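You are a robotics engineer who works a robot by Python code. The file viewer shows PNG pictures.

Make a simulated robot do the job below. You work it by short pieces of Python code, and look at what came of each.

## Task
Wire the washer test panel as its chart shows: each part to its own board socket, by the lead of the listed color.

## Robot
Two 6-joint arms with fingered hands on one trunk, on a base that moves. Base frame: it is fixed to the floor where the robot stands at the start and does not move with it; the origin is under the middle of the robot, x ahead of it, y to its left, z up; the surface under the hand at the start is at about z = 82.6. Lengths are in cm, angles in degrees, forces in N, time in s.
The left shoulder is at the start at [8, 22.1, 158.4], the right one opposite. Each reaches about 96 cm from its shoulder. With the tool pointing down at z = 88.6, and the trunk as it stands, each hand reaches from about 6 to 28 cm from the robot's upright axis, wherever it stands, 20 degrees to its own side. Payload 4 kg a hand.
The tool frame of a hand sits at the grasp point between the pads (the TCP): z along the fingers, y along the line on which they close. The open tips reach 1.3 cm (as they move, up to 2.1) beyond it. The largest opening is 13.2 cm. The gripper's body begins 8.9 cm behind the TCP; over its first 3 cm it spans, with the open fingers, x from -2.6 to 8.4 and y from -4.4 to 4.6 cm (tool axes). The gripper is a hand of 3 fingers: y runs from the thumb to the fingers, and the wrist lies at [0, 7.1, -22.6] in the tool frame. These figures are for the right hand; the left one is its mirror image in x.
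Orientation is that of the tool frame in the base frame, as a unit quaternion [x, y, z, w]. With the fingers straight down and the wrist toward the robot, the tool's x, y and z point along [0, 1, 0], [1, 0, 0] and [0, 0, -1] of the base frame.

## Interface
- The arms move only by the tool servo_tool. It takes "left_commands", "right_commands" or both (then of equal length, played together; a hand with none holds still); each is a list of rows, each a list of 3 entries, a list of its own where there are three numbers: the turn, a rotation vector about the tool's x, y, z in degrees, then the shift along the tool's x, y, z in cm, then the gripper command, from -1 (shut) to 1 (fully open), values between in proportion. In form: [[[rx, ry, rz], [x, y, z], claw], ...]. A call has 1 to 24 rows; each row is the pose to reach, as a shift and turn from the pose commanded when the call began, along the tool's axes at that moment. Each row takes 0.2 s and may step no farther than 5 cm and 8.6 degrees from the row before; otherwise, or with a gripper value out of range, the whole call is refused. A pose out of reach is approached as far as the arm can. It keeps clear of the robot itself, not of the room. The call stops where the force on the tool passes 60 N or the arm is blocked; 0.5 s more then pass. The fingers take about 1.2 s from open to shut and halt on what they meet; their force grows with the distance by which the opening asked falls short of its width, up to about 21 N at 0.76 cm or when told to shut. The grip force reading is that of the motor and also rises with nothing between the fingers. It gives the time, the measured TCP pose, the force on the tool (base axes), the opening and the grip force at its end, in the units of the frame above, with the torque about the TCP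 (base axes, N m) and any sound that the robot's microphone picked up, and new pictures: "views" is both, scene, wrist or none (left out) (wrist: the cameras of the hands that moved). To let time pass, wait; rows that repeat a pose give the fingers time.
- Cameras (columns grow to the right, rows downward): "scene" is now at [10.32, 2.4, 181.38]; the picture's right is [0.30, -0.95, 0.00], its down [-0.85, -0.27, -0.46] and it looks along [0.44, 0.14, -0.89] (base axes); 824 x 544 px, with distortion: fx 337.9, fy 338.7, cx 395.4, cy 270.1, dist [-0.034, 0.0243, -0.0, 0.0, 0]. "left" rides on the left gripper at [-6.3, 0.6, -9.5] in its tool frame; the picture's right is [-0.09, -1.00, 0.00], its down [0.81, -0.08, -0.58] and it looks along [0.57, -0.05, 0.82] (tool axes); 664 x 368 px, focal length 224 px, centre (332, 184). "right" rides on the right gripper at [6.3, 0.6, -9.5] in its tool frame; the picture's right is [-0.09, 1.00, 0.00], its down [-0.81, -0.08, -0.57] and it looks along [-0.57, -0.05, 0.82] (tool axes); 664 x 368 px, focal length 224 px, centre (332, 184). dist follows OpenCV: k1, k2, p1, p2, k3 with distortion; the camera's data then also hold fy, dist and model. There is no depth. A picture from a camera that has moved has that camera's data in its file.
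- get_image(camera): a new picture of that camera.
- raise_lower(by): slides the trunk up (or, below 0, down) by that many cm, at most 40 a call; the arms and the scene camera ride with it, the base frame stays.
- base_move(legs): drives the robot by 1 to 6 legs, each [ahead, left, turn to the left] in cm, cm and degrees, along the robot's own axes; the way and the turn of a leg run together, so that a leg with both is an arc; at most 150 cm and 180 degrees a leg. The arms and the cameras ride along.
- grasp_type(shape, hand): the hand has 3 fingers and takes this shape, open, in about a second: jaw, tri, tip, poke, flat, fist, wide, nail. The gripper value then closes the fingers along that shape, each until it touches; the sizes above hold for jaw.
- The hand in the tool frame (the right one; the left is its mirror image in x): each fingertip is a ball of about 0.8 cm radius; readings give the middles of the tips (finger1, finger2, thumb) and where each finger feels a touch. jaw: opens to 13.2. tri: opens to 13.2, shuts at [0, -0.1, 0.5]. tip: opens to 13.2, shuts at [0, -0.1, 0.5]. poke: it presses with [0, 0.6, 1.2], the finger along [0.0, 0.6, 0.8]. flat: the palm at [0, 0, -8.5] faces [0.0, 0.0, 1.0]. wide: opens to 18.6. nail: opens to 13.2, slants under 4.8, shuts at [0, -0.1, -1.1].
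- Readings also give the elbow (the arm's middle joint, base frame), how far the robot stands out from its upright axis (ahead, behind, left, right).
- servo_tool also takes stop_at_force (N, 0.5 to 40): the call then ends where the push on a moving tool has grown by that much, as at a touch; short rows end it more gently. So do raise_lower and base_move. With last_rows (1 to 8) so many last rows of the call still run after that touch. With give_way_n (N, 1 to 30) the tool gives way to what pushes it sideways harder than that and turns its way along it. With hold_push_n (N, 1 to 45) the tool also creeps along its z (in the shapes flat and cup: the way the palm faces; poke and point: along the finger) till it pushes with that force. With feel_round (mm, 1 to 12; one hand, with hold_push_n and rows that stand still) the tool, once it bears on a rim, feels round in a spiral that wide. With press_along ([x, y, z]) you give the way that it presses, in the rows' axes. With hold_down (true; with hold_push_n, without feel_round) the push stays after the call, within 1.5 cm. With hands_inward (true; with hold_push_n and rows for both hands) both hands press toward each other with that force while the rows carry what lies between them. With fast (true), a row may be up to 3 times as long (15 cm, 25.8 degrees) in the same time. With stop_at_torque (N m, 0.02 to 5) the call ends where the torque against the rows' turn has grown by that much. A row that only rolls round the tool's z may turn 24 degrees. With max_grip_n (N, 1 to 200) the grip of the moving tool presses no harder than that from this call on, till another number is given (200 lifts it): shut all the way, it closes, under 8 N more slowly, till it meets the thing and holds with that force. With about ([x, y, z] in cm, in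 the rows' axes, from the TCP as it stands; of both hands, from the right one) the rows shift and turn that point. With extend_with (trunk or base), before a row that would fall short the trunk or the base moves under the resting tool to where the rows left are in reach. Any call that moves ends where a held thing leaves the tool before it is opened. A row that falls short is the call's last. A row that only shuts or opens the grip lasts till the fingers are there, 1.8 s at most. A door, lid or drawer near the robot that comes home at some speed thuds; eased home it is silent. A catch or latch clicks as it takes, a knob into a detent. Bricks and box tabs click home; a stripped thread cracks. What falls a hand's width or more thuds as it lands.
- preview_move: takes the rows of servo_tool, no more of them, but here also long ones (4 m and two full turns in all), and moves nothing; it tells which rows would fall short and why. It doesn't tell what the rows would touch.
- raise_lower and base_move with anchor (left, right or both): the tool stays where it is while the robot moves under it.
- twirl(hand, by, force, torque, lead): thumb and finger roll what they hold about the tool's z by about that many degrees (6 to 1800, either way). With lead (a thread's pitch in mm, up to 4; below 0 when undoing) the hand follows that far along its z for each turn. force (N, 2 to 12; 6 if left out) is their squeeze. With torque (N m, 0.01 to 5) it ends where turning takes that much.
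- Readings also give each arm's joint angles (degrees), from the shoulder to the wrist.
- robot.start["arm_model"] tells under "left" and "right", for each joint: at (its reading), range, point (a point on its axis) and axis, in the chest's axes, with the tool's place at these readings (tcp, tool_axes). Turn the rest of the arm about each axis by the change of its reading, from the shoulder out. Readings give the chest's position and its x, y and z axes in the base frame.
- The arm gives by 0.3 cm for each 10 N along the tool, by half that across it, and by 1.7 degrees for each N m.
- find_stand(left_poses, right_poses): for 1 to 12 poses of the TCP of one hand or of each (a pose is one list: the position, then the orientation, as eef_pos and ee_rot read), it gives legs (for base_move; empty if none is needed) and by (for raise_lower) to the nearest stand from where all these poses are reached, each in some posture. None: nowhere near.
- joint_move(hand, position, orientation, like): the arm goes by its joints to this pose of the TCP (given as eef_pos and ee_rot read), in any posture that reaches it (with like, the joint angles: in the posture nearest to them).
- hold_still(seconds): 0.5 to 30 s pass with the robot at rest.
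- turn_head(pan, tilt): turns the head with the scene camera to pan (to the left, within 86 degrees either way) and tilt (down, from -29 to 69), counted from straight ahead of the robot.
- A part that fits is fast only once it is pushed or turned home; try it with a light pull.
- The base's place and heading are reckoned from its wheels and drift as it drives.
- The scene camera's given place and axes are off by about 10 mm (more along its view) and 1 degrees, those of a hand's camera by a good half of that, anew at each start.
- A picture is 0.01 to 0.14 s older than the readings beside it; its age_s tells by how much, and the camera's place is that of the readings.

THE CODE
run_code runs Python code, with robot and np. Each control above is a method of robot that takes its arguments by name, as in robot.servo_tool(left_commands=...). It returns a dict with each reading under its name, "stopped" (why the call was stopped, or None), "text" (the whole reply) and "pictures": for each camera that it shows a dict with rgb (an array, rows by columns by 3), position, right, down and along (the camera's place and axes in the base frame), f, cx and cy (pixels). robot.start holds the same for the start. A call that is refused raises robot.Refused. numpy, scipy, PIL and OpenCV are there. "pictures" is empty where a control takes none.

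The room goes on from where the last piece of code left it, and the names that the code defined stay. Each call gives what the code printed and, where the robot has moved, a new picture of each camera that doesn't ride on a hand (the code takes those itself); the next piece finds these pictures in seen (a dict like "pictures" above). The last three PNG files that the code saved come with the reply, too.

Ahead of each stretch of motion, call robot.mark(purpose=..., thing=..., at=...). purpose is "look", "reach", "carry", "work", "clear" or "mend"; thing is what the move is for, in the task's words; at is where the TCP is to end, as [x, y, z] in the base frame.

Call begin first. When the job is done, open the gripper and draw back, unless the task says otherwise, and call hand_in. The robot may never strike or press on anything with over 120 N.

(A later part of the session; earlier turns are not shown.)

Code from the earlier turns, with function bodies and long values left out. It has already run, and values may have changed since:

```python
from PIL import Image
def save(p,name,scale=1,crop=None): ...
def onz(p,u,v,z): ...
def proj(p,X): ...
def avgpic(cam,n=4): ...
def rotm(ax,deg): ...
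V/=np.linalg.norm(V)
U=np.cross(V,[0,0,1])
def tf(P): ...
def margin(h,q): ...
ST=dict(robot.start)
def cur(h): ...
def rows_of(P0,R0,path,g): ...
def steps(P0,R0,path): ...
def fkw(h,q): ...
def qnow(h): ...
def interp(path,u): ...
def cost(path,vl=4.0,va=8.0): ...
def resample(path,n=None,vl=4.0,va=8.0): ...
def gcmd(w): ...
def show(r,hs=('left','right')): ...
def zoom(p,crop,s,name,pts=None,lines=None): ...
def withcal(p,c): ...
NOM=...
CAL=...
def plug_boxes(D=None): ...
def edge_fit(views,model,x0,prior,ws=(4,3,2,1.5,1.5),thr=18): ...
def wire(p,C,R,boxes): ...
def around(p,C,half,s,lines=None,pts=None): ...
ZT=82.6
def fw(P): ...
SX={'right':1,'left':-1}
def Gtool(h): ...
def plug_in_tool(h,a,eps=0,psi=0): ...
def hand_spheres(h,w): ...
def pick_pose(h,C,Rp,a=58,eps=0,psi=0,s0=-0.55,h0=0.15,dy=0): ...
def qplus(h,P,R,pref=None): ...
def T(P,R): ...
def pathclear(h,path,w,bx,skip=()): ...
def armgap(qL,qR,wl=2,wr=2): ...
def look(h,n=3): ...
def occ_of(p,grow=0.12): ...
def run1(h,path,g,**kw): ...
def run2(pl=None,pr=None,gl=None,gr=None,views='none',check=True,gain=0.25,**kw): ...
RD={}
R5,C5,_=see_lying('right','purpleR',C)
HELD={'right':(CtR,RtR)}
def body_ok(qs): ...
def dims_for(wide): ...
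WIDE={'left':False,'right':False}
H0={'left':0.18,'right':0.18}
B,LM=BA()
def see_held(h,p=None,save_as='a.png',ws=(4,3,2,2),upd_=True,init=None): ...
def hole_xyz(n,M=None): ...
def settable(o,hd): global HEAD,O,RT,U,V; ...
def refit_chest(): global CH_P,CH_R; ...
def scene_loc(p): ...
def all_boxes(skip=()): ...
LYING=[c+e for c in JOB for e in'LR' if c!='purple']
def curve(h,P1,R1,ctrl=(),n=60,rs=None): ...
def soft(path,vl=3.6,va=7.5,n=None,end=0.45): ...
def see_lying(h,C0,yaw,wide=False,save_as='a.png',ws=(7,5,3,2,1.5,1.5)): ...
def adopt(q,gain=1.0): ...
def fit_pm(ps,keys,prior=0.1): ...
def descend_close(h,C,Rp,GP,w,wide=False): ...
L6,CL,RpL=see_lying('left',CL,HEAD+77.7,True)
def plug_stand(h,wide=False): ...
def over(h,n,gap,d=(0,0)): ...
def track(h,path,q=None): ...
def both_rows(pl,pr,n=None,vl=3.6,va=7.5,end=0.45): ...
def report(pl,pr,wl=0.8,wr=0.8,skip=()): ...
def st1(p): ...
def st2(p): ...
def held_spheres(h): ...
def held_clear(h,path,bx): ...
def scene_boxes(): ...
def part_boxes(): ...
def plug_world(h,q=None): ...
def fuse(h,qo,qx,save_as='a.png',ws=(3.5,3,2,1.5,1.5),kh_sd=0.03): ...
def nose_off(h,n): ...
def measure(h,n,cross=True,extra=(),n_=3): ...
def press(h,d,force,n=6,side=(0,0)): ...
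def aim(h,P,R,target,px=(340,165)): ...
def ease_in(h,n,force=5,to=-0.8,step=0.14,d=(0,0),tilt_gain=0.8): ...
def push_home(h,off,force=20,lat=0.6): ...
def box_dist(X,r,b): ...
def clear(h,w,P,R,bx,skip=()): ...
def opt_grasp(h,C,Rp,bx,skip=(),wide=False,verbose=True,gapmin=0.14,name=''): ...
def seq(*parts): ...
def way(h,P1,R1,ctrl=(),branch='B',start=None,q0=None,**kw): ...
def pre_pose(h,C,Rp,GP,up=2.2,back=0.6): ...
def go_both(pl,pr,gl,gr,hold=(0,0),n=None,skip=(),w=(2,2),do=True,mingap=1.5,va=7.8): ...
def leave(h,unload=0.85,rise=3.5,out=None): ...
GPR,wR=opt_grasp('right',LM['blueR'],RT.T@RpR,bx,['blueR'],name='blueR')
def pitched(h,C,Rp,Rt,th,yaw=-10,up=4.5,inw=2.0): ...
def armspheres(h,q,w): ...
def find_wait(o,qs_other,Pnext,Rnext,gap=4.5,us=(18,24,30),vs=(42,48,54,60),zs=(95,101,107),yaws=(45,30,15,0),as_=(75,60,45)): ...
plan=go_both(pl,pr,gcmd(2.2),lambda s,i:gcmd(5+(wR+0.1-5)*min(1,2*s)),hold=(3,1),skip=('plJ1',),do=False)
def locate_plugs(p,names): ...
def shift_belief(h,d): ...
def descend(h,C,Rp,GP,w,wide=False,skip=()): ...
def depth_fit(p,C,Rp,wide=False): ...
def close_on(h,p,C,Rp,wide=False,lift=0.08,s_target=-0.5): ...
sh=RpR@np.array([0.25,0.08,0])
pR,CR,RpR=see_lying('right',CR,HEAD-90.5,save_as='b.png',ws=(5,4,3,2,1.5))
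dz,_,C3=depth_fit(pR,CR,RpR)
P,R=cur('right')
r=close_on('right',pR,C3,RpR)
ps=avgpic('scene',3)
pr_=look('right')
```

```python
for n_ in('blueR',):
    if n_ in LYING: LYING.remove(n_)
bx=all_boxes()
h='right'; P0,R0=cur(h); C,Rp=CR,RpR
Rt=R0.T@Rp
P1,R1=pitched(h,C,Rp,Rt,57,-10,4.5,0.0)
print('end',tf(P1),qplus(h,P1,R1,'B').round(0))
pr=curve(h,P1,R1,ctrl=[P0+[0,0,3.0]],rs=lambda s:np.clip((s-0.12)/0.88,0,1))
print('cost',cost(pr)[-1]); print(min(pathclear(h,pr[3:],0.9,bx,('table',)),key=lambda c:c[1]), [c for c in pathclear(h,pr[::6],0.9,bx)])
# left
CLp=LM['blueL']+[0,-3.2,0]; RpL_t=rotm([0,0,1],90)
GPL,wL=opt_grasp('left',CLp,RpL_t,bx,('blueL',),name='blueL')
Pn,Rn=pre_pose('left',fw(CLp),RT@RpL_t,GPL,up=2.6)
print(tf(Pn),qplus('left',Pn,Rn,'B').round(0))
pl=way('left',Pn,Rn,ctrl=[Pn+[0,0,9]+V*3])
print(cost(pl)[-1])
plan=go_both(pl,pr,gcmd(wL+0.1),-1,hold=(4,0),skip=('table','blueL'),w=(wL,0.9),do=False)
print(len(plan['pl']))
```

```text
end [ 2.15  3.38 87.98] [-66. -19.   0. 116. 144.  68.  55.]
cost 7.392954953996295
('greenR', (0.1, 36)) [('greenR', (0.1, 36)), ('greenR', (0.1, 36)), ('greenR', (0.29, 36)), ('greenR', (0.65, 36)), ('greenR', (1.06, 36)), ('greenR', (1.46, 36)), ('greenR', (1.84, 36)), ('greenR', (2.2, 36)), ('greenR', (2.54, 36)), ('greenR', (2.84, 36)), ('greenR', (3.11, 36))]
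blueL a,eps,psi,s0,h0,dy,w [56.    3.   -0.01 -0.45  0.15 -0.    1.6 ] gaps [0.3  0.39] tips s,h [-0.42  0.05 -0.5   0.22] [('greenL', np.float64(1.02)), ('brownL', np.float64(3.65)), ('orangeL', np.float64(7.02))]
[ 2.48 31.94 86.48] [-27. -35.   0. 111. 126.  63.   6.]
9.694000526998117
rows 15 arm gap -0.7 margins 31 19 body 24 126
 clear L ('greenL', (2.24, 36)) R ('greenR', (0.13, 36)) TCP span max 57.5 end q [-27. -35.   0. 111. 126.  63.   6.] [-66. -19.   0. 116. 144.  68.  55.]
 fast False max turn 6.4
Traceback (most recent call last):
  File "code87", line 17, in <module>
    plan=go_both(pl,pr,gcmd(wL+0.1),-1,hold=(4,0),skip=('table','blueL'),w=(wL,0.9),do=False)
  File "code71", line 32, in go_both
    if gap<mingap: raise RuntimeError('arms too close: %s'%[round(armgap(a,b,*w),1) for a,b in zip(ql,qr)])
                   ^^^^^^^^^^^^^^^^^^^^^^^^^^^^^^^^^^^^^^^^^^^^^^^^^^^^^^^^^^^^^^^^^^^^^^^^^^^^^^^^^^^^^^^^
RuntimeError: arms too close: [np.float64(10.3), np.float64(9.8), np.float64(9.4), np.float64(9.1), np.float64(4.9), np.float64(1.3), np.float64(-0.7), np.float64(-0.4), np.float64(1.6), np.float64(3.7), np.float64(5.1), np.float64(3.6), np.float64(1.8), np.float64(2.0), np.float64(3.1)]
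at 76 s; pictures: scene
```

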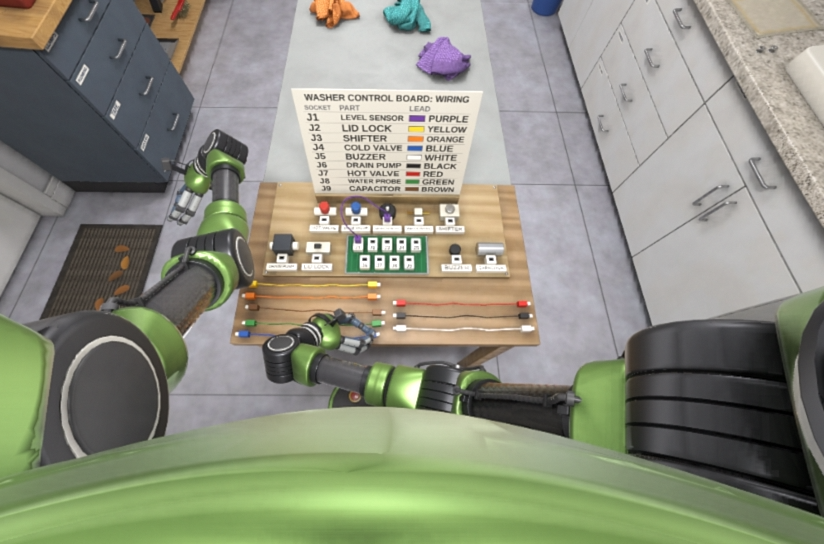

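```python
def timed(pl,pr,sl,sr,gl,gr,skip=(),w=(2,2),mingap=1.5,va=7.8):
    """each hand runs its way within its own span of rows (first,last)"""
    n=max(sl[1],sr[1]); cl,cr=cost(pl,4.2,va),cost(pr,4.2,va); last=''
    for ph in(0,0.35,-0.35,0.6,-0.6):
        def smp(p,c,s):
            m=s[1]-s[0]; t=np.linspace(0,1,m+1)[1:]; e=np.clip((1.04*m/max(c[-1],1e-6)-1)/0.571,0,0.5); t=(1-e)*t+e*(0.5-0.5*np.cos(np.pi*t)); t=t+ph*np.sin(np.pi*t)/m
            return [p[0]]*s[0]+[interp(p,np.interp(x*c[-1],c,np.arange(len(p)))) for x in t]+[p[-1]]*(n-s[1])
        rl,rr=smp(pl,cl,sl),smp(pr,cr,sr); a,b=steps(*cur('left'),rl),steps(*cur('right'),rr)
        fast=max(a[1].max(),b[1].max())>8.5 or max(a[0].max(),b[0].max())>4.9
        G=lambda g:[g(i) for i in range(n)] if callable(g) else g
        last=robot.preview_move(left_commands=rows_of(*cur('left'),rl,G(gl)),right_commands=rows_of(*cur('right'),rr,G(gr)))['text']
        if last.startswith('every row'):
            ql,qr=report(rl,rr,*w,skip=skip); gaps=[round(float(armgap(x,y,*w)),1) for x,y in zip(ql,qr)]; print(' fast',fast,'max turn %.1f'%max(a[1].max(),b[1].max()),'gaps',gaps)
            if min(gaps)<mingap: raise RuntimeError('arms too close')
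            return dict(pl=rl,pr=rr,gl=G(gl),gr=G(gr),**({'fast':True} if fast else {}))
    raise RuntimeError(last)
P1,R1=pitched('right',CR,RpR,Rt,60,-10,4.8,0.0)
pr=curve('right',P1,R1,ctrl=[P0+[0,0,3.0]],rs=lambda s:np.clip((s-0.12)/0.88,0,1))
plan=timed(pl,pr,(5,17),(0,10),gcmd(wL+0.1),-1,skip=('table','blueL'),w=(wL,0.9))
ql,qr=track('left',plan['pl']),track('right',plan['pr'])
A=armspheres('left',ql[-1],wL);B_=armspheres('right',qr[-1],1); D_=np.linalg.norm(A[:,None,:3]-B_[None,:,:3],axis=2)-A[:,None,3]-B_[None,:,3]; i,j=np.unravel_index(D_.argmin(),D_.shape); print(tf(A[i,:3]),A[i,3],tf(B_[j,:3]),B_[j,3])
```

```text
rows 17 arm gap 3.4 margins 31 19 body 25 114
 clear L ('greenL', (2.24, 36)) R ('greenR', (0.18, 36)) TCP span max 57.6 end q [-27. -35.   0. 111. 126.  63.   6.] [-65. -20.   0. 117. 144.  65.  57.]
 fast False max turn 7.9 gaps [10.1, 9.4, 9.0, 9.4, 10.5, 9.4, 8.9, 9.0, 9.5, 10.5, 10.9, 11.3, 8.9, 5.4, 3.6, 3.4, 3.8]
[ -4.71  14.9  101.22] 6.0 [  0.09   2.08 102.76] 4.0
at 76 s; pictures: scene
```

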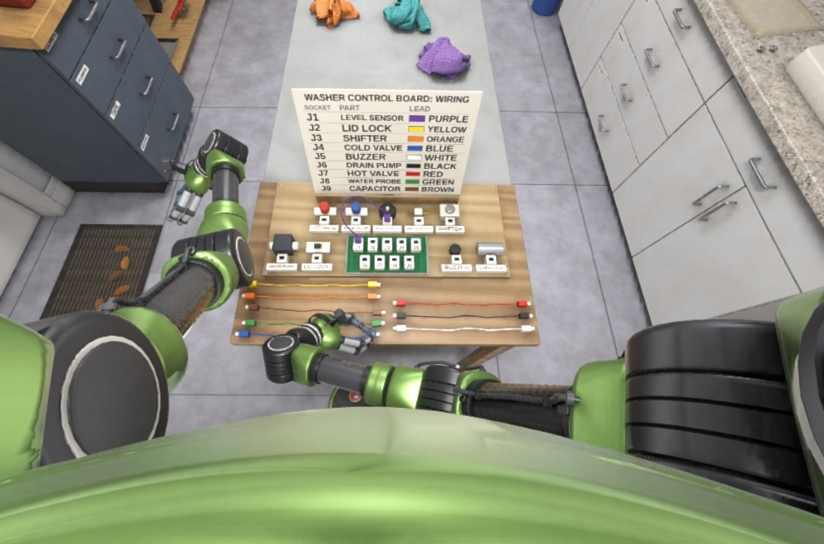

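```python
robot.mark(purpose='reach',thing='blue lead, second plug',at=[float(x) for x in Pn])
r=run2(**plan); show(r)
pL=look('left'); pR_=look('right')
Image.fromarray(np.vstack([pL['rgb'],pR_['rgb']])).resize((996,1104)).save('a.png')
```

```text
t 80.1 stopped None
left TCP(table) [ 2.46 31.91 86.49] F [0.6, 0.6, 0.5] w 1.6 gf 0.0 q [-27.2, -34.6, 0.0, 110.9, 126.4, 63.0, 5.7] tips [[-1.21, 1.65, 0.49], [1.22, 1.6, 0.5], [-0.01, -1.78, 0.46]]
right TCP(table) [ 2.14  3.32 88.22] F [0.4, 0.0, 0.4] w 0.77 gf 21.2 q [-64.9, -20.6, 0.0, 116.9, 143.9, 64.5, 57.0] tips [[1.17, 0.01, 0.02], [-1.21, 1.51, 0.47], [-0.01, -0.72, 0.18]]
   right_touch : [None, [-0.91, 1.03, 0.51], [-0.1, -0.22, 0.15]]
   left joints allow a turn about the tool's z of : [70.0, -90.0]
   right joints allow a turn about the tool's z of : [70.0, -20.0]
at 80 s; pictures: scene, a.png
```

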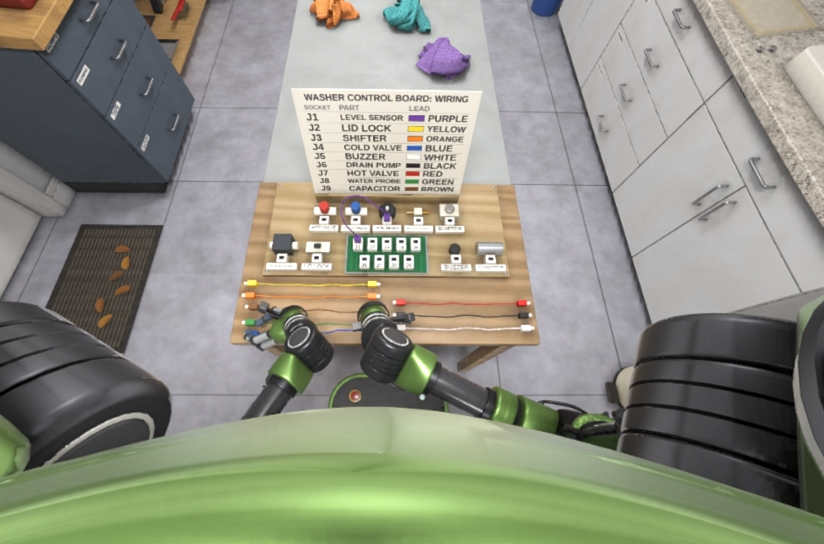

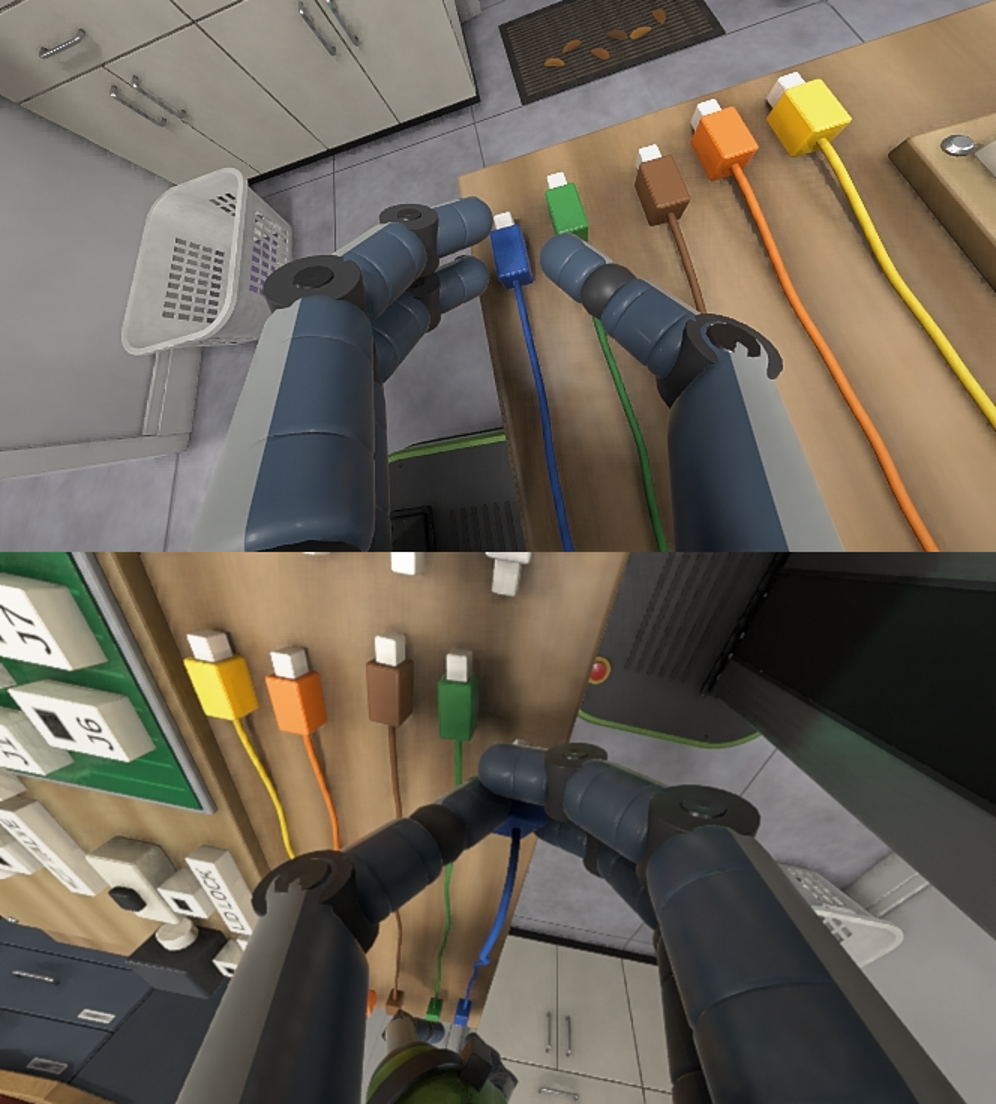

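```python
uv=np.array([511,255])/1.5
X=onz(pL,uv[0],uv[1],ZT+1.0); print(tf(X))
p,CL,RpL=see_lying('left',np.array([X[0],X[1],ZT+0.8]),HEAD+90)
p2,CG,RG=see_lying('left',fw(LM['greenL']),HEAD+90,save_as=None)
print(LM['greenL'])
```

```text
[ 2.07 33.68 83.21]
plug at [ 2.06 33.67 83.02] moved [-0.01 -0.01  0.02] yaw 89.0 fit 0.2 99
plug at [ 4.97 35.61 83.02] moved [-0.18  0.2   0.02] yaw 90.9 fit 0.3 68
[ 5.14 35.4  83.01]
at 80 s; pictures: a.png
```

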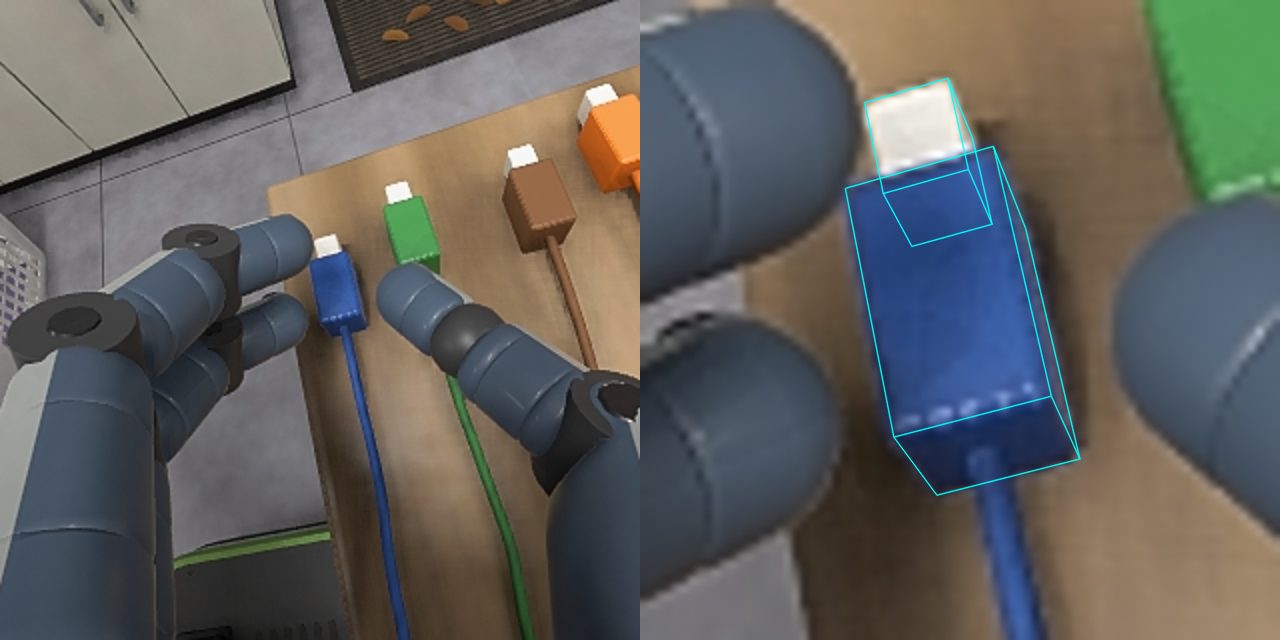

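```python
def descend2(h,C,Rp,GP,w,wide=False,skip=(),extra=0.44):
    Pg,Rg=pick_pose(h,C,Rp,**GP); S=hand_spheres(h,w); S2_=hand_spheres(h,1.15 if wide else 0.85); Pc=pick_pose(h,C,Rp,**dict(GP,dy=0))[0]
    low=min((Pg+S[[0,36],:3]@Rg.T)[:,2].min(),(Pc+S2_[[0,36],:3]@Rg.T)[:,2].min())-0.8-ZT
    print('lowest tip over table',round(low,2),clear(h,w,*T(Pg,Rg),bx,skip)[:3])
    path=resample([cur(h),(Pg+[0,0,1.2]-0.15*Rp[:,0],Rg)],3)+[(Pg+[0,0,z]-0.12*z*Rp[:,0],Rg) for z in(0.75,0.4,0.18)]+[(Pg-[0,0,z],Rg) for z in np.arange(0,low+extra,0.11)]
    r=run1(h,path,gcmd(w+0.08),stop_at_force=2.0); print('down:',(r['stopped'] or '')[:60],r[h+'_contact_force'],'touch',r.get(h+'_touch'),'z against plan %.2f'%(cur(h)[0]-Pg)[2])
    p,C,Rp=see_lying(h,C,np.degrees(np.arctan2(Rp[1,0],Rp[0,0])),wide,ws=(4,3,2,1.5)); P,R=cur(h); print('tips in plug frame',((P+p['tips']@R.T-C)@Rp).round(2).tolist())
    return p,C,Rp
LM['greenL']=np.array([4.97,35.61,83.01]); LM['blueL']=tf(CL); bx=all_boxes()
GPL,wL=opt_grasp('left',tf(CL),RT.T@RpL,bx,('blueL',),name='blueL')
robot.mark(purpose='reach',thing='blue lead, second plug',at=[float(x) for x in pick_pose('left',CL,RpL,**GPL)[0]])
p,CL,RpL=descend2('left',CL,RpL,GPL,wL,skip=('blueL','table'))
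```

```text
blueL a,eps,psi,s0,h0,dy,w [56.    3.   -0.01 -0.45  0.15 -0.    1.6 ] gaps [0.3  0.39] tips s,h [-0.42  0.05 -0.5   0.22] [('greenL', np.float64(0.68)), ('brownL', np.float64(3.54)), ('orangeL', np.float64(6.93))]
lowest tip over table 0.06 [('greenL', (0.68, 36)), ('brownL', (3.54, 41)), ('orangeL', (6.93, 43))]
down: stopped in row 11 (left hand): the force on the tool changed [0.4, -0.3, 0.9] touch [None, None, [0.56, -1.85, 1.5]] z against plan -0.11
plug at [ 2.02 33.64 83.02] moved [-0.03 -0.03  0.  ] yaw 89.0 fit 0.21 100
tips in plug frame [[0.97, 0.78, 1.9], [-0.27, 1.66, 0.01], [-0.51, -1.76, -0.03]]
at 83 s; pictures: scene, a.png
```

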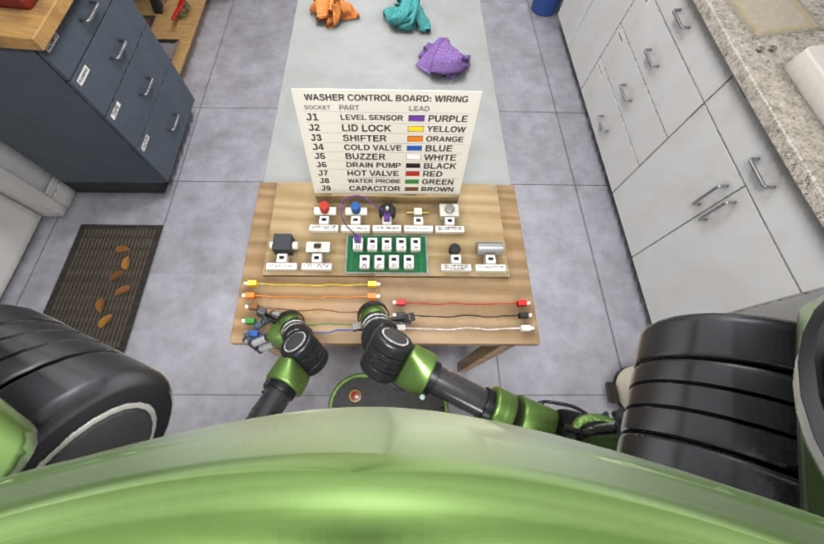

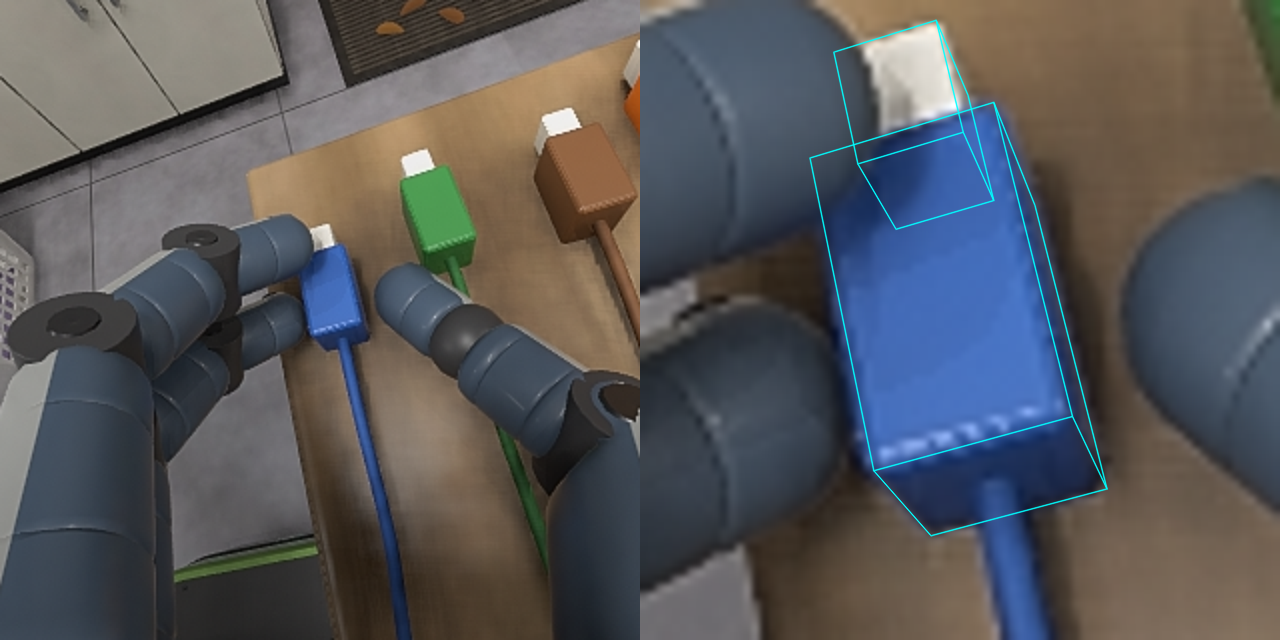

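```python
r=close_on('left',p,CL,RpL,lift=0.1)
LYING.remove('blueL'); bx=all_boxes()
# right plug in hand
Ct,Rt=HELD['right']; G=Gtool('right'); 
Rn_=Rt@rotm([0,1,0],14); init=(G+Rn_@(Rt.T@(Ct-G)),Rn_)
pp=see_held('right',init=init,save_as='b.png',ws=(6,4,3,2,2))
```

```text
closed: w 1.14 gf 15.0 F [0.2, -0.4, 1.2] tips [[-1.12, 0.56, 0.22], [1.24, 1.46, 0.55], [0.04, -0.89, 0.08]] touch [[-0.72, 0.25, 1.08], [0.92, 1.03, 0.47], [0.33, -0.27, 0.2]]
pinch at s -0.54
right held: change [ 0.06  0.07  0.05 -0.3  -8.56  3.05] scale 0.969 sd [0.05 0.04 0.07 1.41 0.71 1.06] n 23 med px 0.16 a 58.0
   tips in plug frame [[0.08, 1.09, 1.49], [-0.7, -1.31, 0.25], [-0.48, 1.25, 0.24]] nose tip in tool [0.69 0.41 2.66]
at 84 s; pictures: scene, a.png, b.png
```

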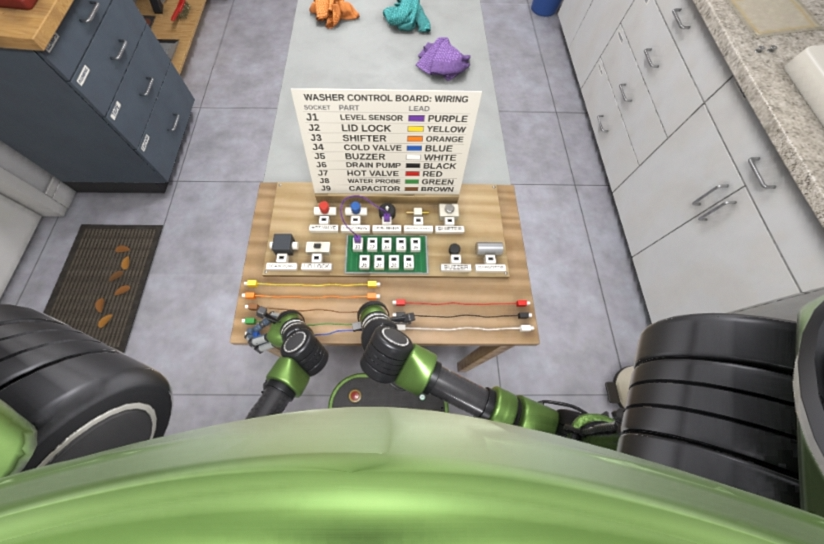

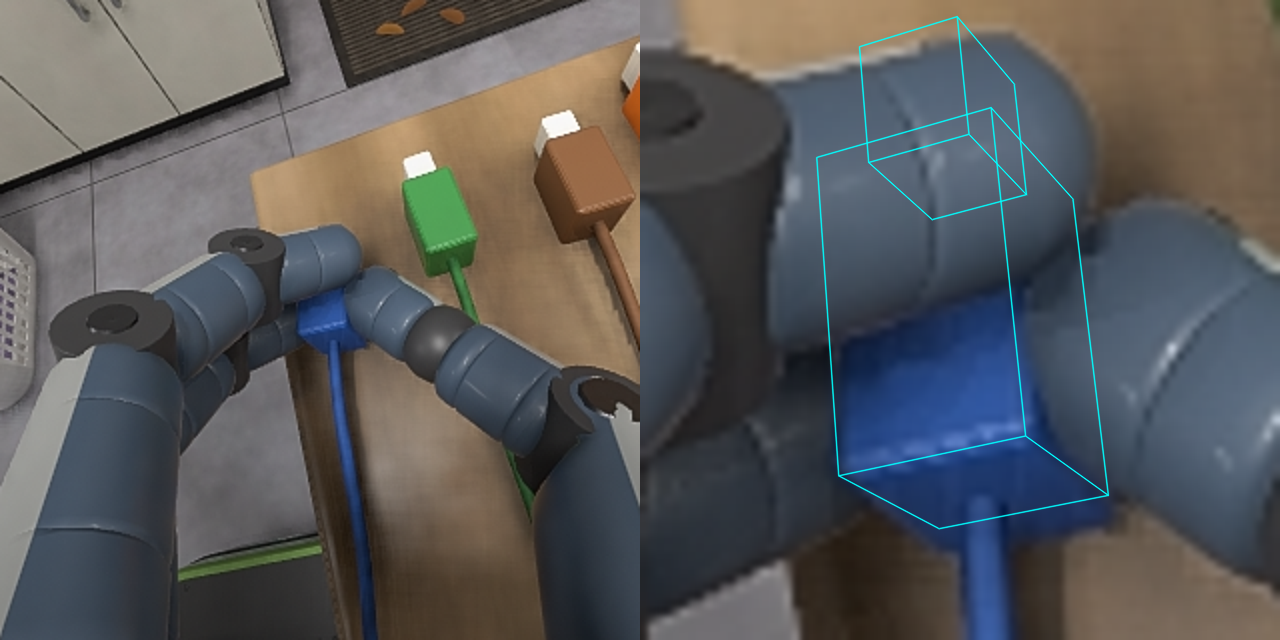

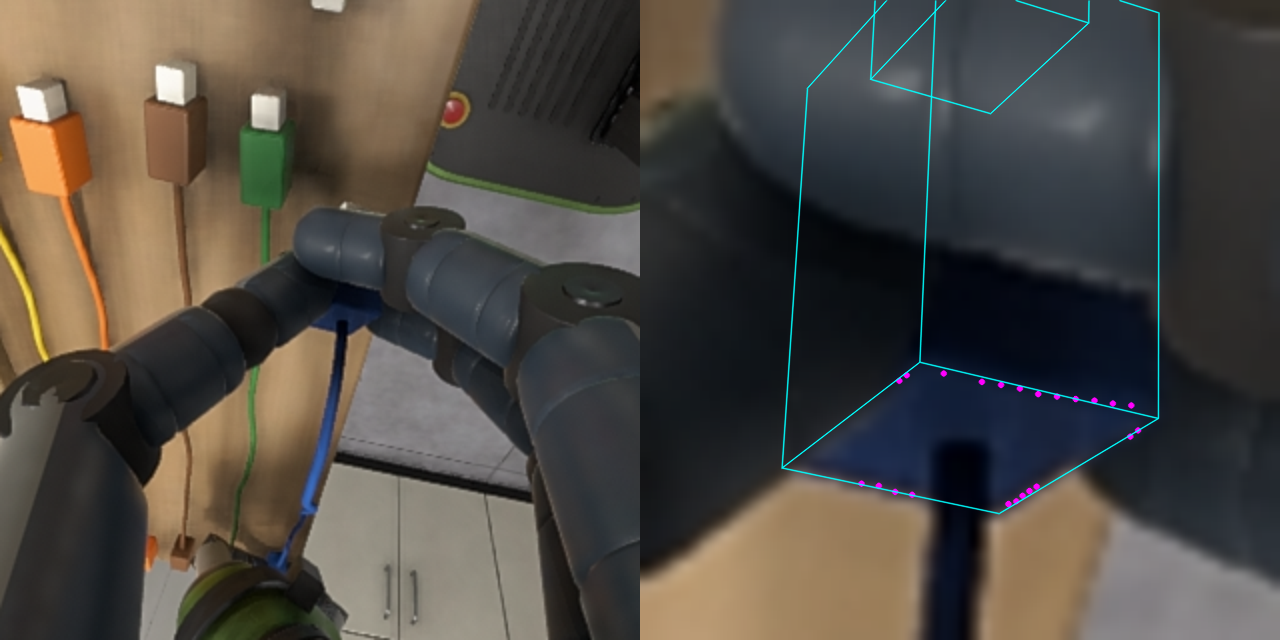

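```python
def los(o,Po,Ro,wo,h,Ph,Rh,pts):
    """smallest clearance of the sight lines from o's camera to pts, and their pixels"""
    c=withcal(NOM[o],CAL[o]); cam=Po+Ro@c['position']; So=hand_spheres(o,wo); Sh=hand_spheres(h,0.8)
    Xo=Po+So[:,:3]@Ro.T; ko=np.linalg.norm(Xo-cam,axis=1)>So[:,3]+1.5
    X=np.vstack([Xo[ko],Ph+Sh[:,:3]@Rh.T]); rr=np.r_[So[ko,3],Sh[:,3]]; out=[]
    for t in pts:
        d=t-cam; L=np.linalg.norm(d); d/=L; s=np.clip((X-cam)@d,0,L); out.append((np.linalg.norm(X-cam-s[:,None]*d,axis=1)-rr).min())
    uv=proj(c,(np.array(pts)-Po)@Ro); return min(out),uv.mean(0),np.linalg.norm(pts[0]-cam)
def watch_pose(o,no,h,nh,gap=1.4,dus=(-6,-3,0),dvs=(-6,-3,0,3,6),gs=(5,7,9,12),verbose=True,pen=None):
    Ph,Rh=over(h,nh,gap); qh=qplus(h,Ph,Rh,'A'); base=fw(hole_xyz(nh)+[0,0,gap]); pts=[base+[0,0,0.1],base+[0,0,0.9]]; res=[]
    for du in dus:
        for dv in dvs:
            for g in gs:
                P,R=over(o,no,g,(du,-SX[o]*dv)); q=qplus(o,P,R,'A')
                if q is None or margin(o,q)<4: continue
                m,uv,L=los(o,P,R,0.8,h,Ph,Rh,pts); ag=armgap(*((q,qh) if o=='left' else (qh,q)),1,1); span=np.linalg.norm(P-Ph)
                c=L*0.3+0.12*np.linalg.norm([du,dv,g])+20*max(0,0.25-m)+5*max(0,3-ag)+5*max(0,span-26)+(50 if not(20<uv[0]<644 and 15<uv[1]<353) else 0)+(pen(du,dv,g) if pen else 0)
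                res.append((round(c,1),du,dv,g,round(m,2),uv.round(0).tolist(),round(L,1),round(ag,1),round(span,1),round(margin(o,q)),P,R))
    res.sort(key=lambda x:x[0])
    if verbose:
        for x in res[:6]: print(x[:10])
    return res[0][10],res[0][11]
# the left plug will settle as the right one did
Ct,Rt=HELD['left']; print('left a',np.degrees(np.arctan2(Rt[2,0],Rt[:,0]@np.array([-0.906,0.423,0]))))
for h,n in(('right','J4'),('left','cold')):
    P,R=over(h,n,1.4); q=qplus(h,P,R,'A'); print(h,n,tf(P),q.round(0),margin(h,q),clear(h,0.8,*T(*over(h,n,-0.9)),bx)[:3])
PL1,RL1=watch_pose('left','cold','right','J4',dvs=(3,5,7,9))
```

```text
left a 54.87235892893747
right J4 [28.07 -4.66 89.59] [ -5.  10.   0.  84.  48. -65. 156.] 16.286483586145692 [('J4', (0.01, 18)), ('J5', (0.15, 19)), ('pcb', (1.5, 18))]
left cold [35.01  9.66 89.47] [  5.  19.   0.  69.  55. -67. 146.] 26.35525800144103 [('Pcold', (-0.8, 38)), ('cold', (-0.17, 18)), ('chart0', (-0.1, 57))]
(np.float64(10.6), -6, 3, 9, np.float64(0.36), [370.0, 147.0], np.float64(30.7), np.float64(14.9), np.float64(18.9), 15)
(np.float64(10.6), -3, 3, 9, np.float64(0.49), [349.0, 153.0], np.float64(31.4), np.float64(14.7), np.float64(19.3), 16)
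(np.float64(10.6), 0, 5, 5, np.float64(0.28), [337.0, 188.0], np.float64(32.5), np.float64(16.6), np.float64(20.8), 25)
(np.float64(11.0), 0, 5, 7, np.float64(0.33), [336.0, 175.0], np.float64(33.2), np.float64(16.6), np.float64(21.3), 22)
(np.float64(11.3), -6, 3, 12, np.float64(1.09), [367.0, 128.0], np.float64(32.2), np.float64(15.8), np.float64(20.3), 12)
(np.float64(11.3), 0, 7, 5, np.float64(0.57), [342.0, 192.0], np.float64(34.3), np.float64(18.6), np.float64(22.7), 26)
at 84 s; pictures: none, as the robot has not moved
```

```python
print({k:np.round(v,1).tolist() for k,v in bx.items() if k[0]=='P' or k.startswith('chart')})
for a in(55,62,70):
    Rt=plug_in_tool('left',a); G=Gtool('left'); old=HELD['left']; HELD['left']=(G-Rt@np.array([-0.55,0,0.2]),Rt)
    P,R=over('left','cold',-0.9); print(a,clear('left',0.8,*T(P,R),bx)[:4]); S=hand_spheres('left',0.8); print([tf(P+R@S[i,:3]).round(1).tolist()+[S[i,3]] for i in(36,38,41,44,57)])
    HELD['left']=old
cands=[k for k,v in globals().items() if isinstance(v,dict) and 'rgb' in v]; print([(k,tf(globals()[k]['position']).round(0).tolist()) for k in cands])
```

```text
{'chart0': [[41.0, -21.0, 0.0], [50.0, 21.0, 92.7]], 'chart1': [[42.2, -21.0, 0.0], [50.0, 21.0, 97.4]], 'chart2': [[43.2, -21.0, 0.0], [50.0, 21.0, 102.1]], 'chart3': [[44.2, -21.0, 0.0], [50.0, 21.0, 106.8]], 'chart4': [[45.1, -21.0, 0.0], [50.0, 21.0, 111.5]], 'chart5': [[46.0, -21.0, 0.0], [50.0, 21.0, 116.2]], 'chart6': [[47.0, -21.0, 0.0], [50.0, 21.0, 118.0]], 'Ppump': [[24.3, 26.0, 0.0], [28.6, 31.0, 87.3]], 'Plid': [[24.2, 15.8, 0.0], [27.0, 22.2, 85.6]], 'Phot': [[36.7, 16.8, 0.0], [39.1, 19.2, 87.6]], 'Pcold': [[36.7, 7.8, 0.0], [39.1, 10.2, 87.6]], 'Plevel': [[37.2, -0.5, 0.0], [38.1, 0.5, 87.4]], 'Pprobe': [[35.9, -12.0, 0.0], [38.0, -6.0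, 85.2]], 'Pshifter': [[36.1, -20.7, 0.0], [39.8, -15.3, 86.8]], 'Pbuzzer': [[23.9, -20.5, 0.0], [26.7, -17.5, 85.6]], 'Pcap': [[24.0, -32.0, 0.0], [27.3, -25.0, 86.6]]}
55 [('Pcold', (-0.31, 38)), ('cold', (-0.0, 18)), ('chart0', (0.89, 47)), ('lcold', (0.97, 18))]
[[35.9, 9.2, 87.3, np.float64(0.8)], [36.4, 9.4, 88.0, np.float64(0.8320000000000001)], [37.1, 9.7, 89.0, np.float64(0.88)], [37.9, 10.1, 90.2, np.float64(0.9480000000000001)], [37.0, 21.2, 92.1, np.float64(1.7)]]
62 [('Pcold', (-0.29, 38)), ('cold', (0.24, 18)), ('chart0', (0.89, 47)), ('lcold', (1.16, 18))]
[[35.9, 9.2, 87.3, np.float64(0.8)], [36.4, 9.3, 88.0, np.float64(0.8320000000000001)], [37.1, 9.5, 89.1, np.float64(0.88)], [37.9, 9.7, 90.3, np.float64(0.9480000000000001)], [37.0, 20.5, 93.5, np.float64(1.7)]]
70 [('Pcold', (-0.28, 38)), ('cold', (0.52, 18)), ('chart0', (0.89, 47)), ('lcold', (1.41, 18))]
[[35.9, 9.2, 87.3, np.float64(0.8)], [36.4, 9.2, 88.0, np.float64(0.8320000000000001)], [37.1, 9.3, 89.1, np.float64(0.88)], [37.9, 9.3, 90.3, np.float64(0.9480000000000001)], [37.0, 19.5, 95.1, np.float64(1.7)]]
[('S0', [-35.0, -20.0, 181.0]), ('L0', [-15.0, 38.0, 108.0]), ('pR', [3.0, 9.0, 94.0]), ('pL', [4.0, 27.0, 97.0]), ('R2', [8.0, -29.0, 104.0]), ('S1', [-35.0, -21.0, 181.0]), ('ct', [-38.0, -23.0, -10.0]), ('L1', [-26.0, 8.0, 117.0]), ('S2', [-16.0, 3.0, 169.0]), ('L2', [1.0, 30.0, 105.0]), ('p', [3.0, 29.0, 94.0]), ('p0', [1.0, 30.0, 105.0]), ('ps', [-16.0, -0.0, 169.0]), ('La', [10.0, 9.0, 105.0]), ('Ra', [19.0, -10.0, 106.0]), ('R3', [15.0, -27.0, 100.0]), ('L3', [8.0, 25.0, 104.0]), ('R4', [15.0, -29.0, 96.0]), ('R5', [15.0, -30.0, 93.0]), ('S3', [-16.0, 3.0, 169.0]), ('p2', [4.0, 27.0, 97.0]), ('R6', [19.0, -38.0, 95.0]), ('S3c', [-17.0, 3.0, 169.0]), ('S4', [-16.0, -1.0, 169.0]), ('R7',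 [19.0, -41.0, 95.0]), ('L4', [8.0, 22.0, 104.0]), ('S4c', [-17.0, -1.0, 169.0]), ('L5', [14.0, -12.0, 97.0]), ('L6', [15.0, -12.0, 94.0]), ('qR', [33.0, -12.0, 101.0]), ('qL', [16.0, 11.0, 91.0]), ('S5', [-16.0, -0.0, 169.0]), ('pr_', [4.0, 9.0, 94.0]), ('pR_', [2.0, -3.0, 97.0]), ('pp', [2.0, -3.0, 97.0])]
at 84 s; pictures: none, as the robot has not moved
```

```python
_hs=hand_spheres
def hand_spheres(h,w):
    S=_hs(h,w)
    if w<0.83:   # shut on a plug: the fingers stand as the readings show
        f=np.r_[np.linspace(1,0.6,6),np.linspace(0.6,0.2,6),np.linspace(0.2,0,6)][:,None]
        for i0,t in((0,[-1.21,1.5,0.47]),(18,[1.17,0.0,0.02]),(36,[0,-0.72,0.18])):
            t=np.array(t)*[SX[h],1,1]; S[i0:i0+18,:3]+=f*(t-S[i0,:3])
    return S
# expected settled pose of the left plug: mirror of the right one
Mx=np.diag([-1.,1,1]); CtR,RtR=HELD['right']; HELD['left']=(Mx@CtR,Mx@RtR@np.diag([1.,-1,1]))
for h,n in(('right','J4'),('left','cold')): print(h,n,clear(h,0.8,*T(*over(h,n,-0.9)),bx)[:4])
PL1,RL1=watch_pose('left','cold','right','J4',dus=(-8,-6),dvs=(4,6,8),gs=(7,9,11))
PR1,RR1=over('right','J4',1.6)
PL0,PR0=cur('left')[0],cur('right')[0]
pl=way('left',PL1,RL1,ctrl=[PL0+[0,0,9],PL0+[0,0,14]+U*16-V*12],branch='A')
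pr=way('right',PR1,RR1,ctrl=[PR0+[0,0,7]+U*4+V*2,PR1+[0,0,9]-U*4],branch='A')
print(cost(pl,4.2,7.8)[-1],cost(pr,4.2,7.8)[-1])
plan=go_both(pl,pr,-1,-1,skip=('table',),w=(0.8,0.8),do=False)
print([round(float(np.linalg.norm(a[0]-b[0])),1) for a,b in zip(plan['pl'],plan['pr'])])
print(held_clear('left',plan['pl'],bx)[:6],min(held_clear('right',plan['pr'],bx)))
```

```text
right J4 [('J4', (0.31, 18)), ('J5', (0.76, 19)), ('pcb', (2.03, 18)), ('lprobe', (2.57, 18))]
left cold [('chart0', (-0.38, 57)), ('Pcold', (-0.34, 39)), ('cold', (0.31, 18)), ('chart1', (0.63, 54))]
(np.float64(10.6), -8, 4, 7, np.float64(0.24), [395.0, 166.0], np.float64(30.5), np.float64(15.7), np.float64(19.2), 18)
(np.float64(10.9), -8, 4, 9, np.float64(0.78), [392.0, 153.0], np.float64(31.4), np.float64(16.2), np.float64(19.9), 15)
(np.float64(10.9), -6, 4, 9, np.float64(0.34), [378.0, 156.0], np.float64(31.6), np.float64(15.9), np.float64(19.9), 16)
(np.float64(11.4), -8, 4, 11, np.float64(1.08), [390.0, 140.0], np.float64(32.4), np.float64(16.8), np.float64(20.7), 13)
(np.float64(11.4), -6, 4, 11, np.float64(0.72), [376.0, 144.0], np.float64(32.6), np.float64(16.4), np.float64(20.7), 13)
(np.float64(11.6), -8, 6, 9, np.float64(0.58), [395.0, 159.0], np.float64(33.1), np.float64(18.1), np.float64(21.7), 17)
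19.399753419939504 14.920787063370465
Traceback (most recent call last):
  File "code95", line 18, in <module>
    plan=go_both(pl,pr,-1,-1,skip=('table',),w=(0.8,0.8),do=False)
  File "code71", line 34, in go_both
    raise RuntimeError(last)
RuntimeError: left hand would fall short: row 11, 12, 13, 14, 15, 16, 17, 18, 19, 20, 21, 22 (row 11: the arm would meet the robot's body; short by 1.2 cm and 6.0 degrees; another posture of the arm reaches the last pose; with extend_with the robot looks for a place from which the rows are in reach)
left fingertips at the last pose, as now bent (base frame): [[79.0, 20.0, 94.2], [76.7, 19.2, 95.2], [79.2, 18.4, 95.1]]
right fingertips at the last pose, as now bent (base frame): [[75.3, 0.1, 89.0], [73.3, 1.9, 89.8], [75.7, 1.3, 89.7]]
at 84 s; pictures: scene
```

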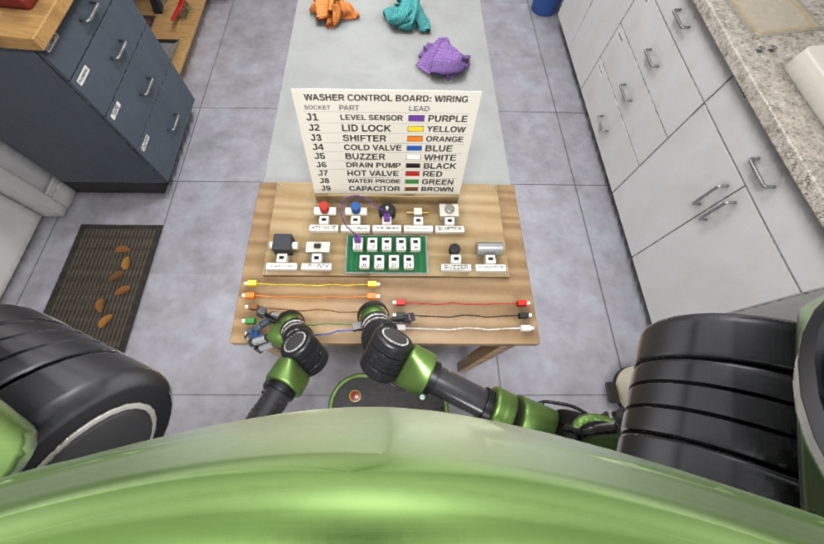

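```python
_scb=scene_boxes
def scene_boxes():
    b={k:v for k,v in _scb().items() if not k.startswith('chart')}
    b['chart0']=((41.0,-21,0),(50,21,87.5))
    for i,z in enumerate(np.arange(87.5,118,2.0)): b['chart%d'%(i+1)]=((42.2+0.205*(z-92.7),-21,0),(50,21,z+2))
    return b
bx=all_boxes()
print(clear('left',0.8,*T(*over('left','cold',-0.9)),bx)[:4])
def qs_of(h,path,q0=None): return track(h,path[::3],q0)
for nm,ctrl in dict(a=[PL0+[0,0,10],PL0+[0,0,14]+U*26-V*14],b=[PL0+[0,0,10]-V*2,PL1+[0,0,2]+V*4,PL1+[0,0,2]],c=[PL0+[0,0,10]-V*2,PL1+[0,0,2]+V*6+U*3,PL1+[0,0,2]+U*2+V*2],d=[PL0+[0,0,10]-V*3,PL0+[0,0,12]+U*20-V*22,PL1+[0,0,2]]).items():
    pl=way('left',PL1,RL1,ctrl=ctrl,branch='A'); qs=qs_of('left',pl)
    print(nm,round(cost(pl,4.2,7.8)[-1],1),round(body_ok(qs),1),[tf(p[0]).round(0).tolist() for p in pl[::10]])
print(qs.round(0))
```

```text
[('Pcold', (-0.34, 39)), ('cold', (0.31, 18)), ('chart2', (0.31, 57)), ('chart3', (0.57, 57))]
a 20.6 -8.3 [[2.0, 33.0, 84.0], [4.0, 32.0, 88.0], [9.0, 29.0, 92.0], [15.0, 25.0, 94.0], [21.0, 21.0, 96.0], [26.0, 17.0, 96.0], [27.0, 14.0, 95.0]]
b 23.4 -3.4 [[2.0, 33.0, 84.0], [6.0, 30.0, 90.0], [12.0, 26.0, 93.0], [19.0, 21.0, 95.0], [24.0, 17.0, 96.0], [27.0, 14.0, 96.0], [27.0, 14.0, 95.0]]
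c 23.9 -3.3 [[2.0, 33.0, 84.0], [6.0, 30.0, 90.0], [13.0, 26.0, 93.0], [21.0, 22.0, 95.0], [26.0, 18.0, 96.0], [28.0, 15.0, 96.0], [27.0, 14.0, 95.0]]
d 22.4 -0.8 [[2.0, 33.0, 84.0], [5.0, 29.0, 89.0], [11.0, 23.0, 93.0], [17.0, 18.0, 95.0], [23.0, 15.0, 96.0], [26.0, 14.0, 96.0], [27.0, 14.0, 95.0]]
[[-23. -35.   0. 107. 125.  56.   6.]
 [-28. -41.   0. 111. 116.  49.  17.]
 [-29. -45.   0. 114. 107.  43.  27.]
 [-28. -47.   0. 116. 100.  36.  36.]
 [-24. -48.   0. 118.  95.  29.  43.]
 [-20. -47.   0. 120.  90.  22.  51.]
 [-16. -46.   0. 121.  88.  15.  58.]
 [-11. -45.   0. 122.  88.   8.  67.]
 [ -5. -42.   0. 123.  90.   1.  75.]
 [  1. -40.   0. 122.  88.  -6.  91.]
 [  6. -36.   0. 120.  87. -13. 107.]
 [ 11. -32.   0. 118.  83. -20. 122.]
 [ 13. -28.   0. 116.  76. -26. 134.]
 [ 13. -24.   0. 115.  68. -33. 143.]
 [ 12. -19.   0. 115.  60. -40. 149.]
 [ 12. -15.   0. 113.  56. -47. 152.]
 [ 12. -10.   0. 111.  54. -54. 154.]
 [ 12.  -6.   0. 109.  53. -61. 155.]
 [ 11.  -2.   0. 105.  51. -68. 155.]
 [ 11.   3.   0. 101.  50. -75. 155.]
 [ 10.   8.   0.  95.  50. -82. 154.]]
at 84 s; pictures: none, as the robot has not moved
```

```python
opts=dict(a=[PL0+[0,0,10],PL0+[0,0,12]+U*26-V*14],d=[PL0+[0,0,10]-V*2,PL0+[0,0,11]+U*20-V*21,PL1+[0,0,0]],e=[PL0+[0,0,10]-V*2,PL0+[0,0,10]+U*24-V*22])
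for nm,ctrl in opts.items():
  for q5c in(88,75,62):
    pl=way('left',PL1,RL1,ctrl=ctrl,branch='A',q5c=q5c); qs=qs_of('left',pl)
    print(nm,q5c,round(cost(pl,4.2,7.8)[-1],1),round(body_ok(qs),1),min(pathclear('left',pl[6::3],0.8,bx),key=lambda c:c[1]),min(held_clear('left',pl[9::3],bx)))
```

```text
a 88 20.4 -7.9 ('table', (2.56, 0)) (2.5, 'greenL')
a 75 20.1 -6.1 ('table', (2.51, 0)) (2.5, 'greenL')
a 62 20.0 -3.8 ('table', (2.45, 0)) (2.6, 'greenL')
d 88 22.0 -0.7 ('table', (3.21, 0)) (4.1, 'greenL')
d 75 21.1 1.6 ('table', (3.15, 0)) (4.1, 'greenL')
d 62 20.7 4.0 ('table', (3.09, 0)) (4.2, 'greenL')
e 88 20.3 -5.1 ('table', (2.47, 0)) (2.7, 'greenL')
e 75 19.9 -2.8 ('table', (2.41, 0)) (2.7, 'greenL')
e 62 19.7 -0.3 ('table', (2.35, 0)) (2.8, 'greenL')
at 84 s; pictures: none, as the robot has not moved
```

```python
pl=way('left',PL1,RL1,ctrl=opts['d'],branch='A',q5c=62)
pr=way('right',PR1,RR1,ctrl=[PR0+[0,0,7]+U*4-V*2,PR1+[0,0,9]-U*4-V*2],branch='A')
print(body_ok(qs_of('right',pr)))
plan=go_both(pl,pr,-1,-1,skip=('table',),w=(0.8,0.8),do=False)
print([round(float(np.linalg.norm(a[0]-b[0])),1) for a,b in zip(plan['pl'],plan['pr'])])
print(held_clear('left',plan['pl'],bx)[:6],min(held_clear('right',plan['pr'],bx)))
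robot.mark(purpose='carry',thing='blue lead to J4 and cold valve',at=[float(x) for x in PR1])
r=run2(**plan); show(r)
pp=see_held('right',save_as='b.png',ws=(6,4,3,2,2)); pq=see_held('left',save_as='c.png',ws=(6,4,3,2,2))
```

```text
22.946910009833786
rows 22 arm gap 7.5 margins 18 13 body 4 24
 clear L ('greenL', (1.38, 36)) R ('J4', (2.8, 18)) TCP span max 30.0 end q [ 10.   8.   0.  95.  50. -82. 154.] [ -5.  10.   0.  84.  48. -66. 156.]
 fast False max turn 8.3
[30.0, 29.9, 29.7, 29.4, 28.7, 27.5, 26.1, 25.0, 24.3, 23.9, 23.8, 23.7, 23.3, 22.5, 21.4, 20.2, 19.5, 19.1, 19.0, 19.0, 19.1, 19.1]
[(0.7, 'table'), (1.1, 'greenL'), (1.4, 'greenL'), (2.2, 'greenL'), (3.7, 'greenL'), (5.5, 'brownL')] (1.6, 'J4')
t 89.8 stopped None
left TCP(table) [26.95 13.63 95.21] F [-0.1, 1.0, 0.2] w 0.83 gf 20.6 q [10.2, 7.5, 0.0, 95.9, 49.9, -81.9, 154.4] tips [[-1.25, -0.01, 0.06], [1.24, 1.46, 0.55], [-0.01, -0.7, 0.11]]
right TCP(table) [28.09 -4.7  89.78] F [-1.5, -0.8, -0.5] w 0.59 gf 21.3 q [-4.6, 9.5, 0.0, 84.0, 48.2, -65.5, 155.5] tips [[1.17, 0.01, 0.02], [-1.22, 1.41, 0.47], [0.0, -0.74, 0.21]]
   left_touch : [None, [0.87, 1.02, 0.41], [0.23, -0.23, 0.22]]
   right_touch : [None, [-0.9, 1.03, 0.49], [-0.19, -0.34, 0.31]]
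   left joints allow a turn about the tool's z of : [70.0, -10.0]
   right joints allow a turn about the tool's z of : [10.0, -90.0]
right held: change [ 0.05 -0.06 -0.13 -0.78  4.95 -2.31] scale 0.962 sd [0.03 0.04 0.08 1.17 0.73 0.93] n 28 med px 0.11 a 63.2
   tips in plug frame [[-0.16, 1.13, 1.62], [-0.73, -1.28, 0.29], [-0.59, 1.2, 0.29]] nose tip in tool [0.43 0.39 2.88]
left held: change [-0.16  0.07 -0.09 -2.43  7.45  1.06] scale 0.964 sd [0.03 0.04 0.08 1.03 0.67 0.87] n 31 med px 0.09 a 65.6
   tips in plug frame [[0.08, -1.28, 1.57], [-0.5, 1.3, 0.3], [-0.44, -1.23, 0.25]] nose tip in tool [-0.29  0.31  2.72]
at 90 s; pictures: scene, b.png, c.png
```

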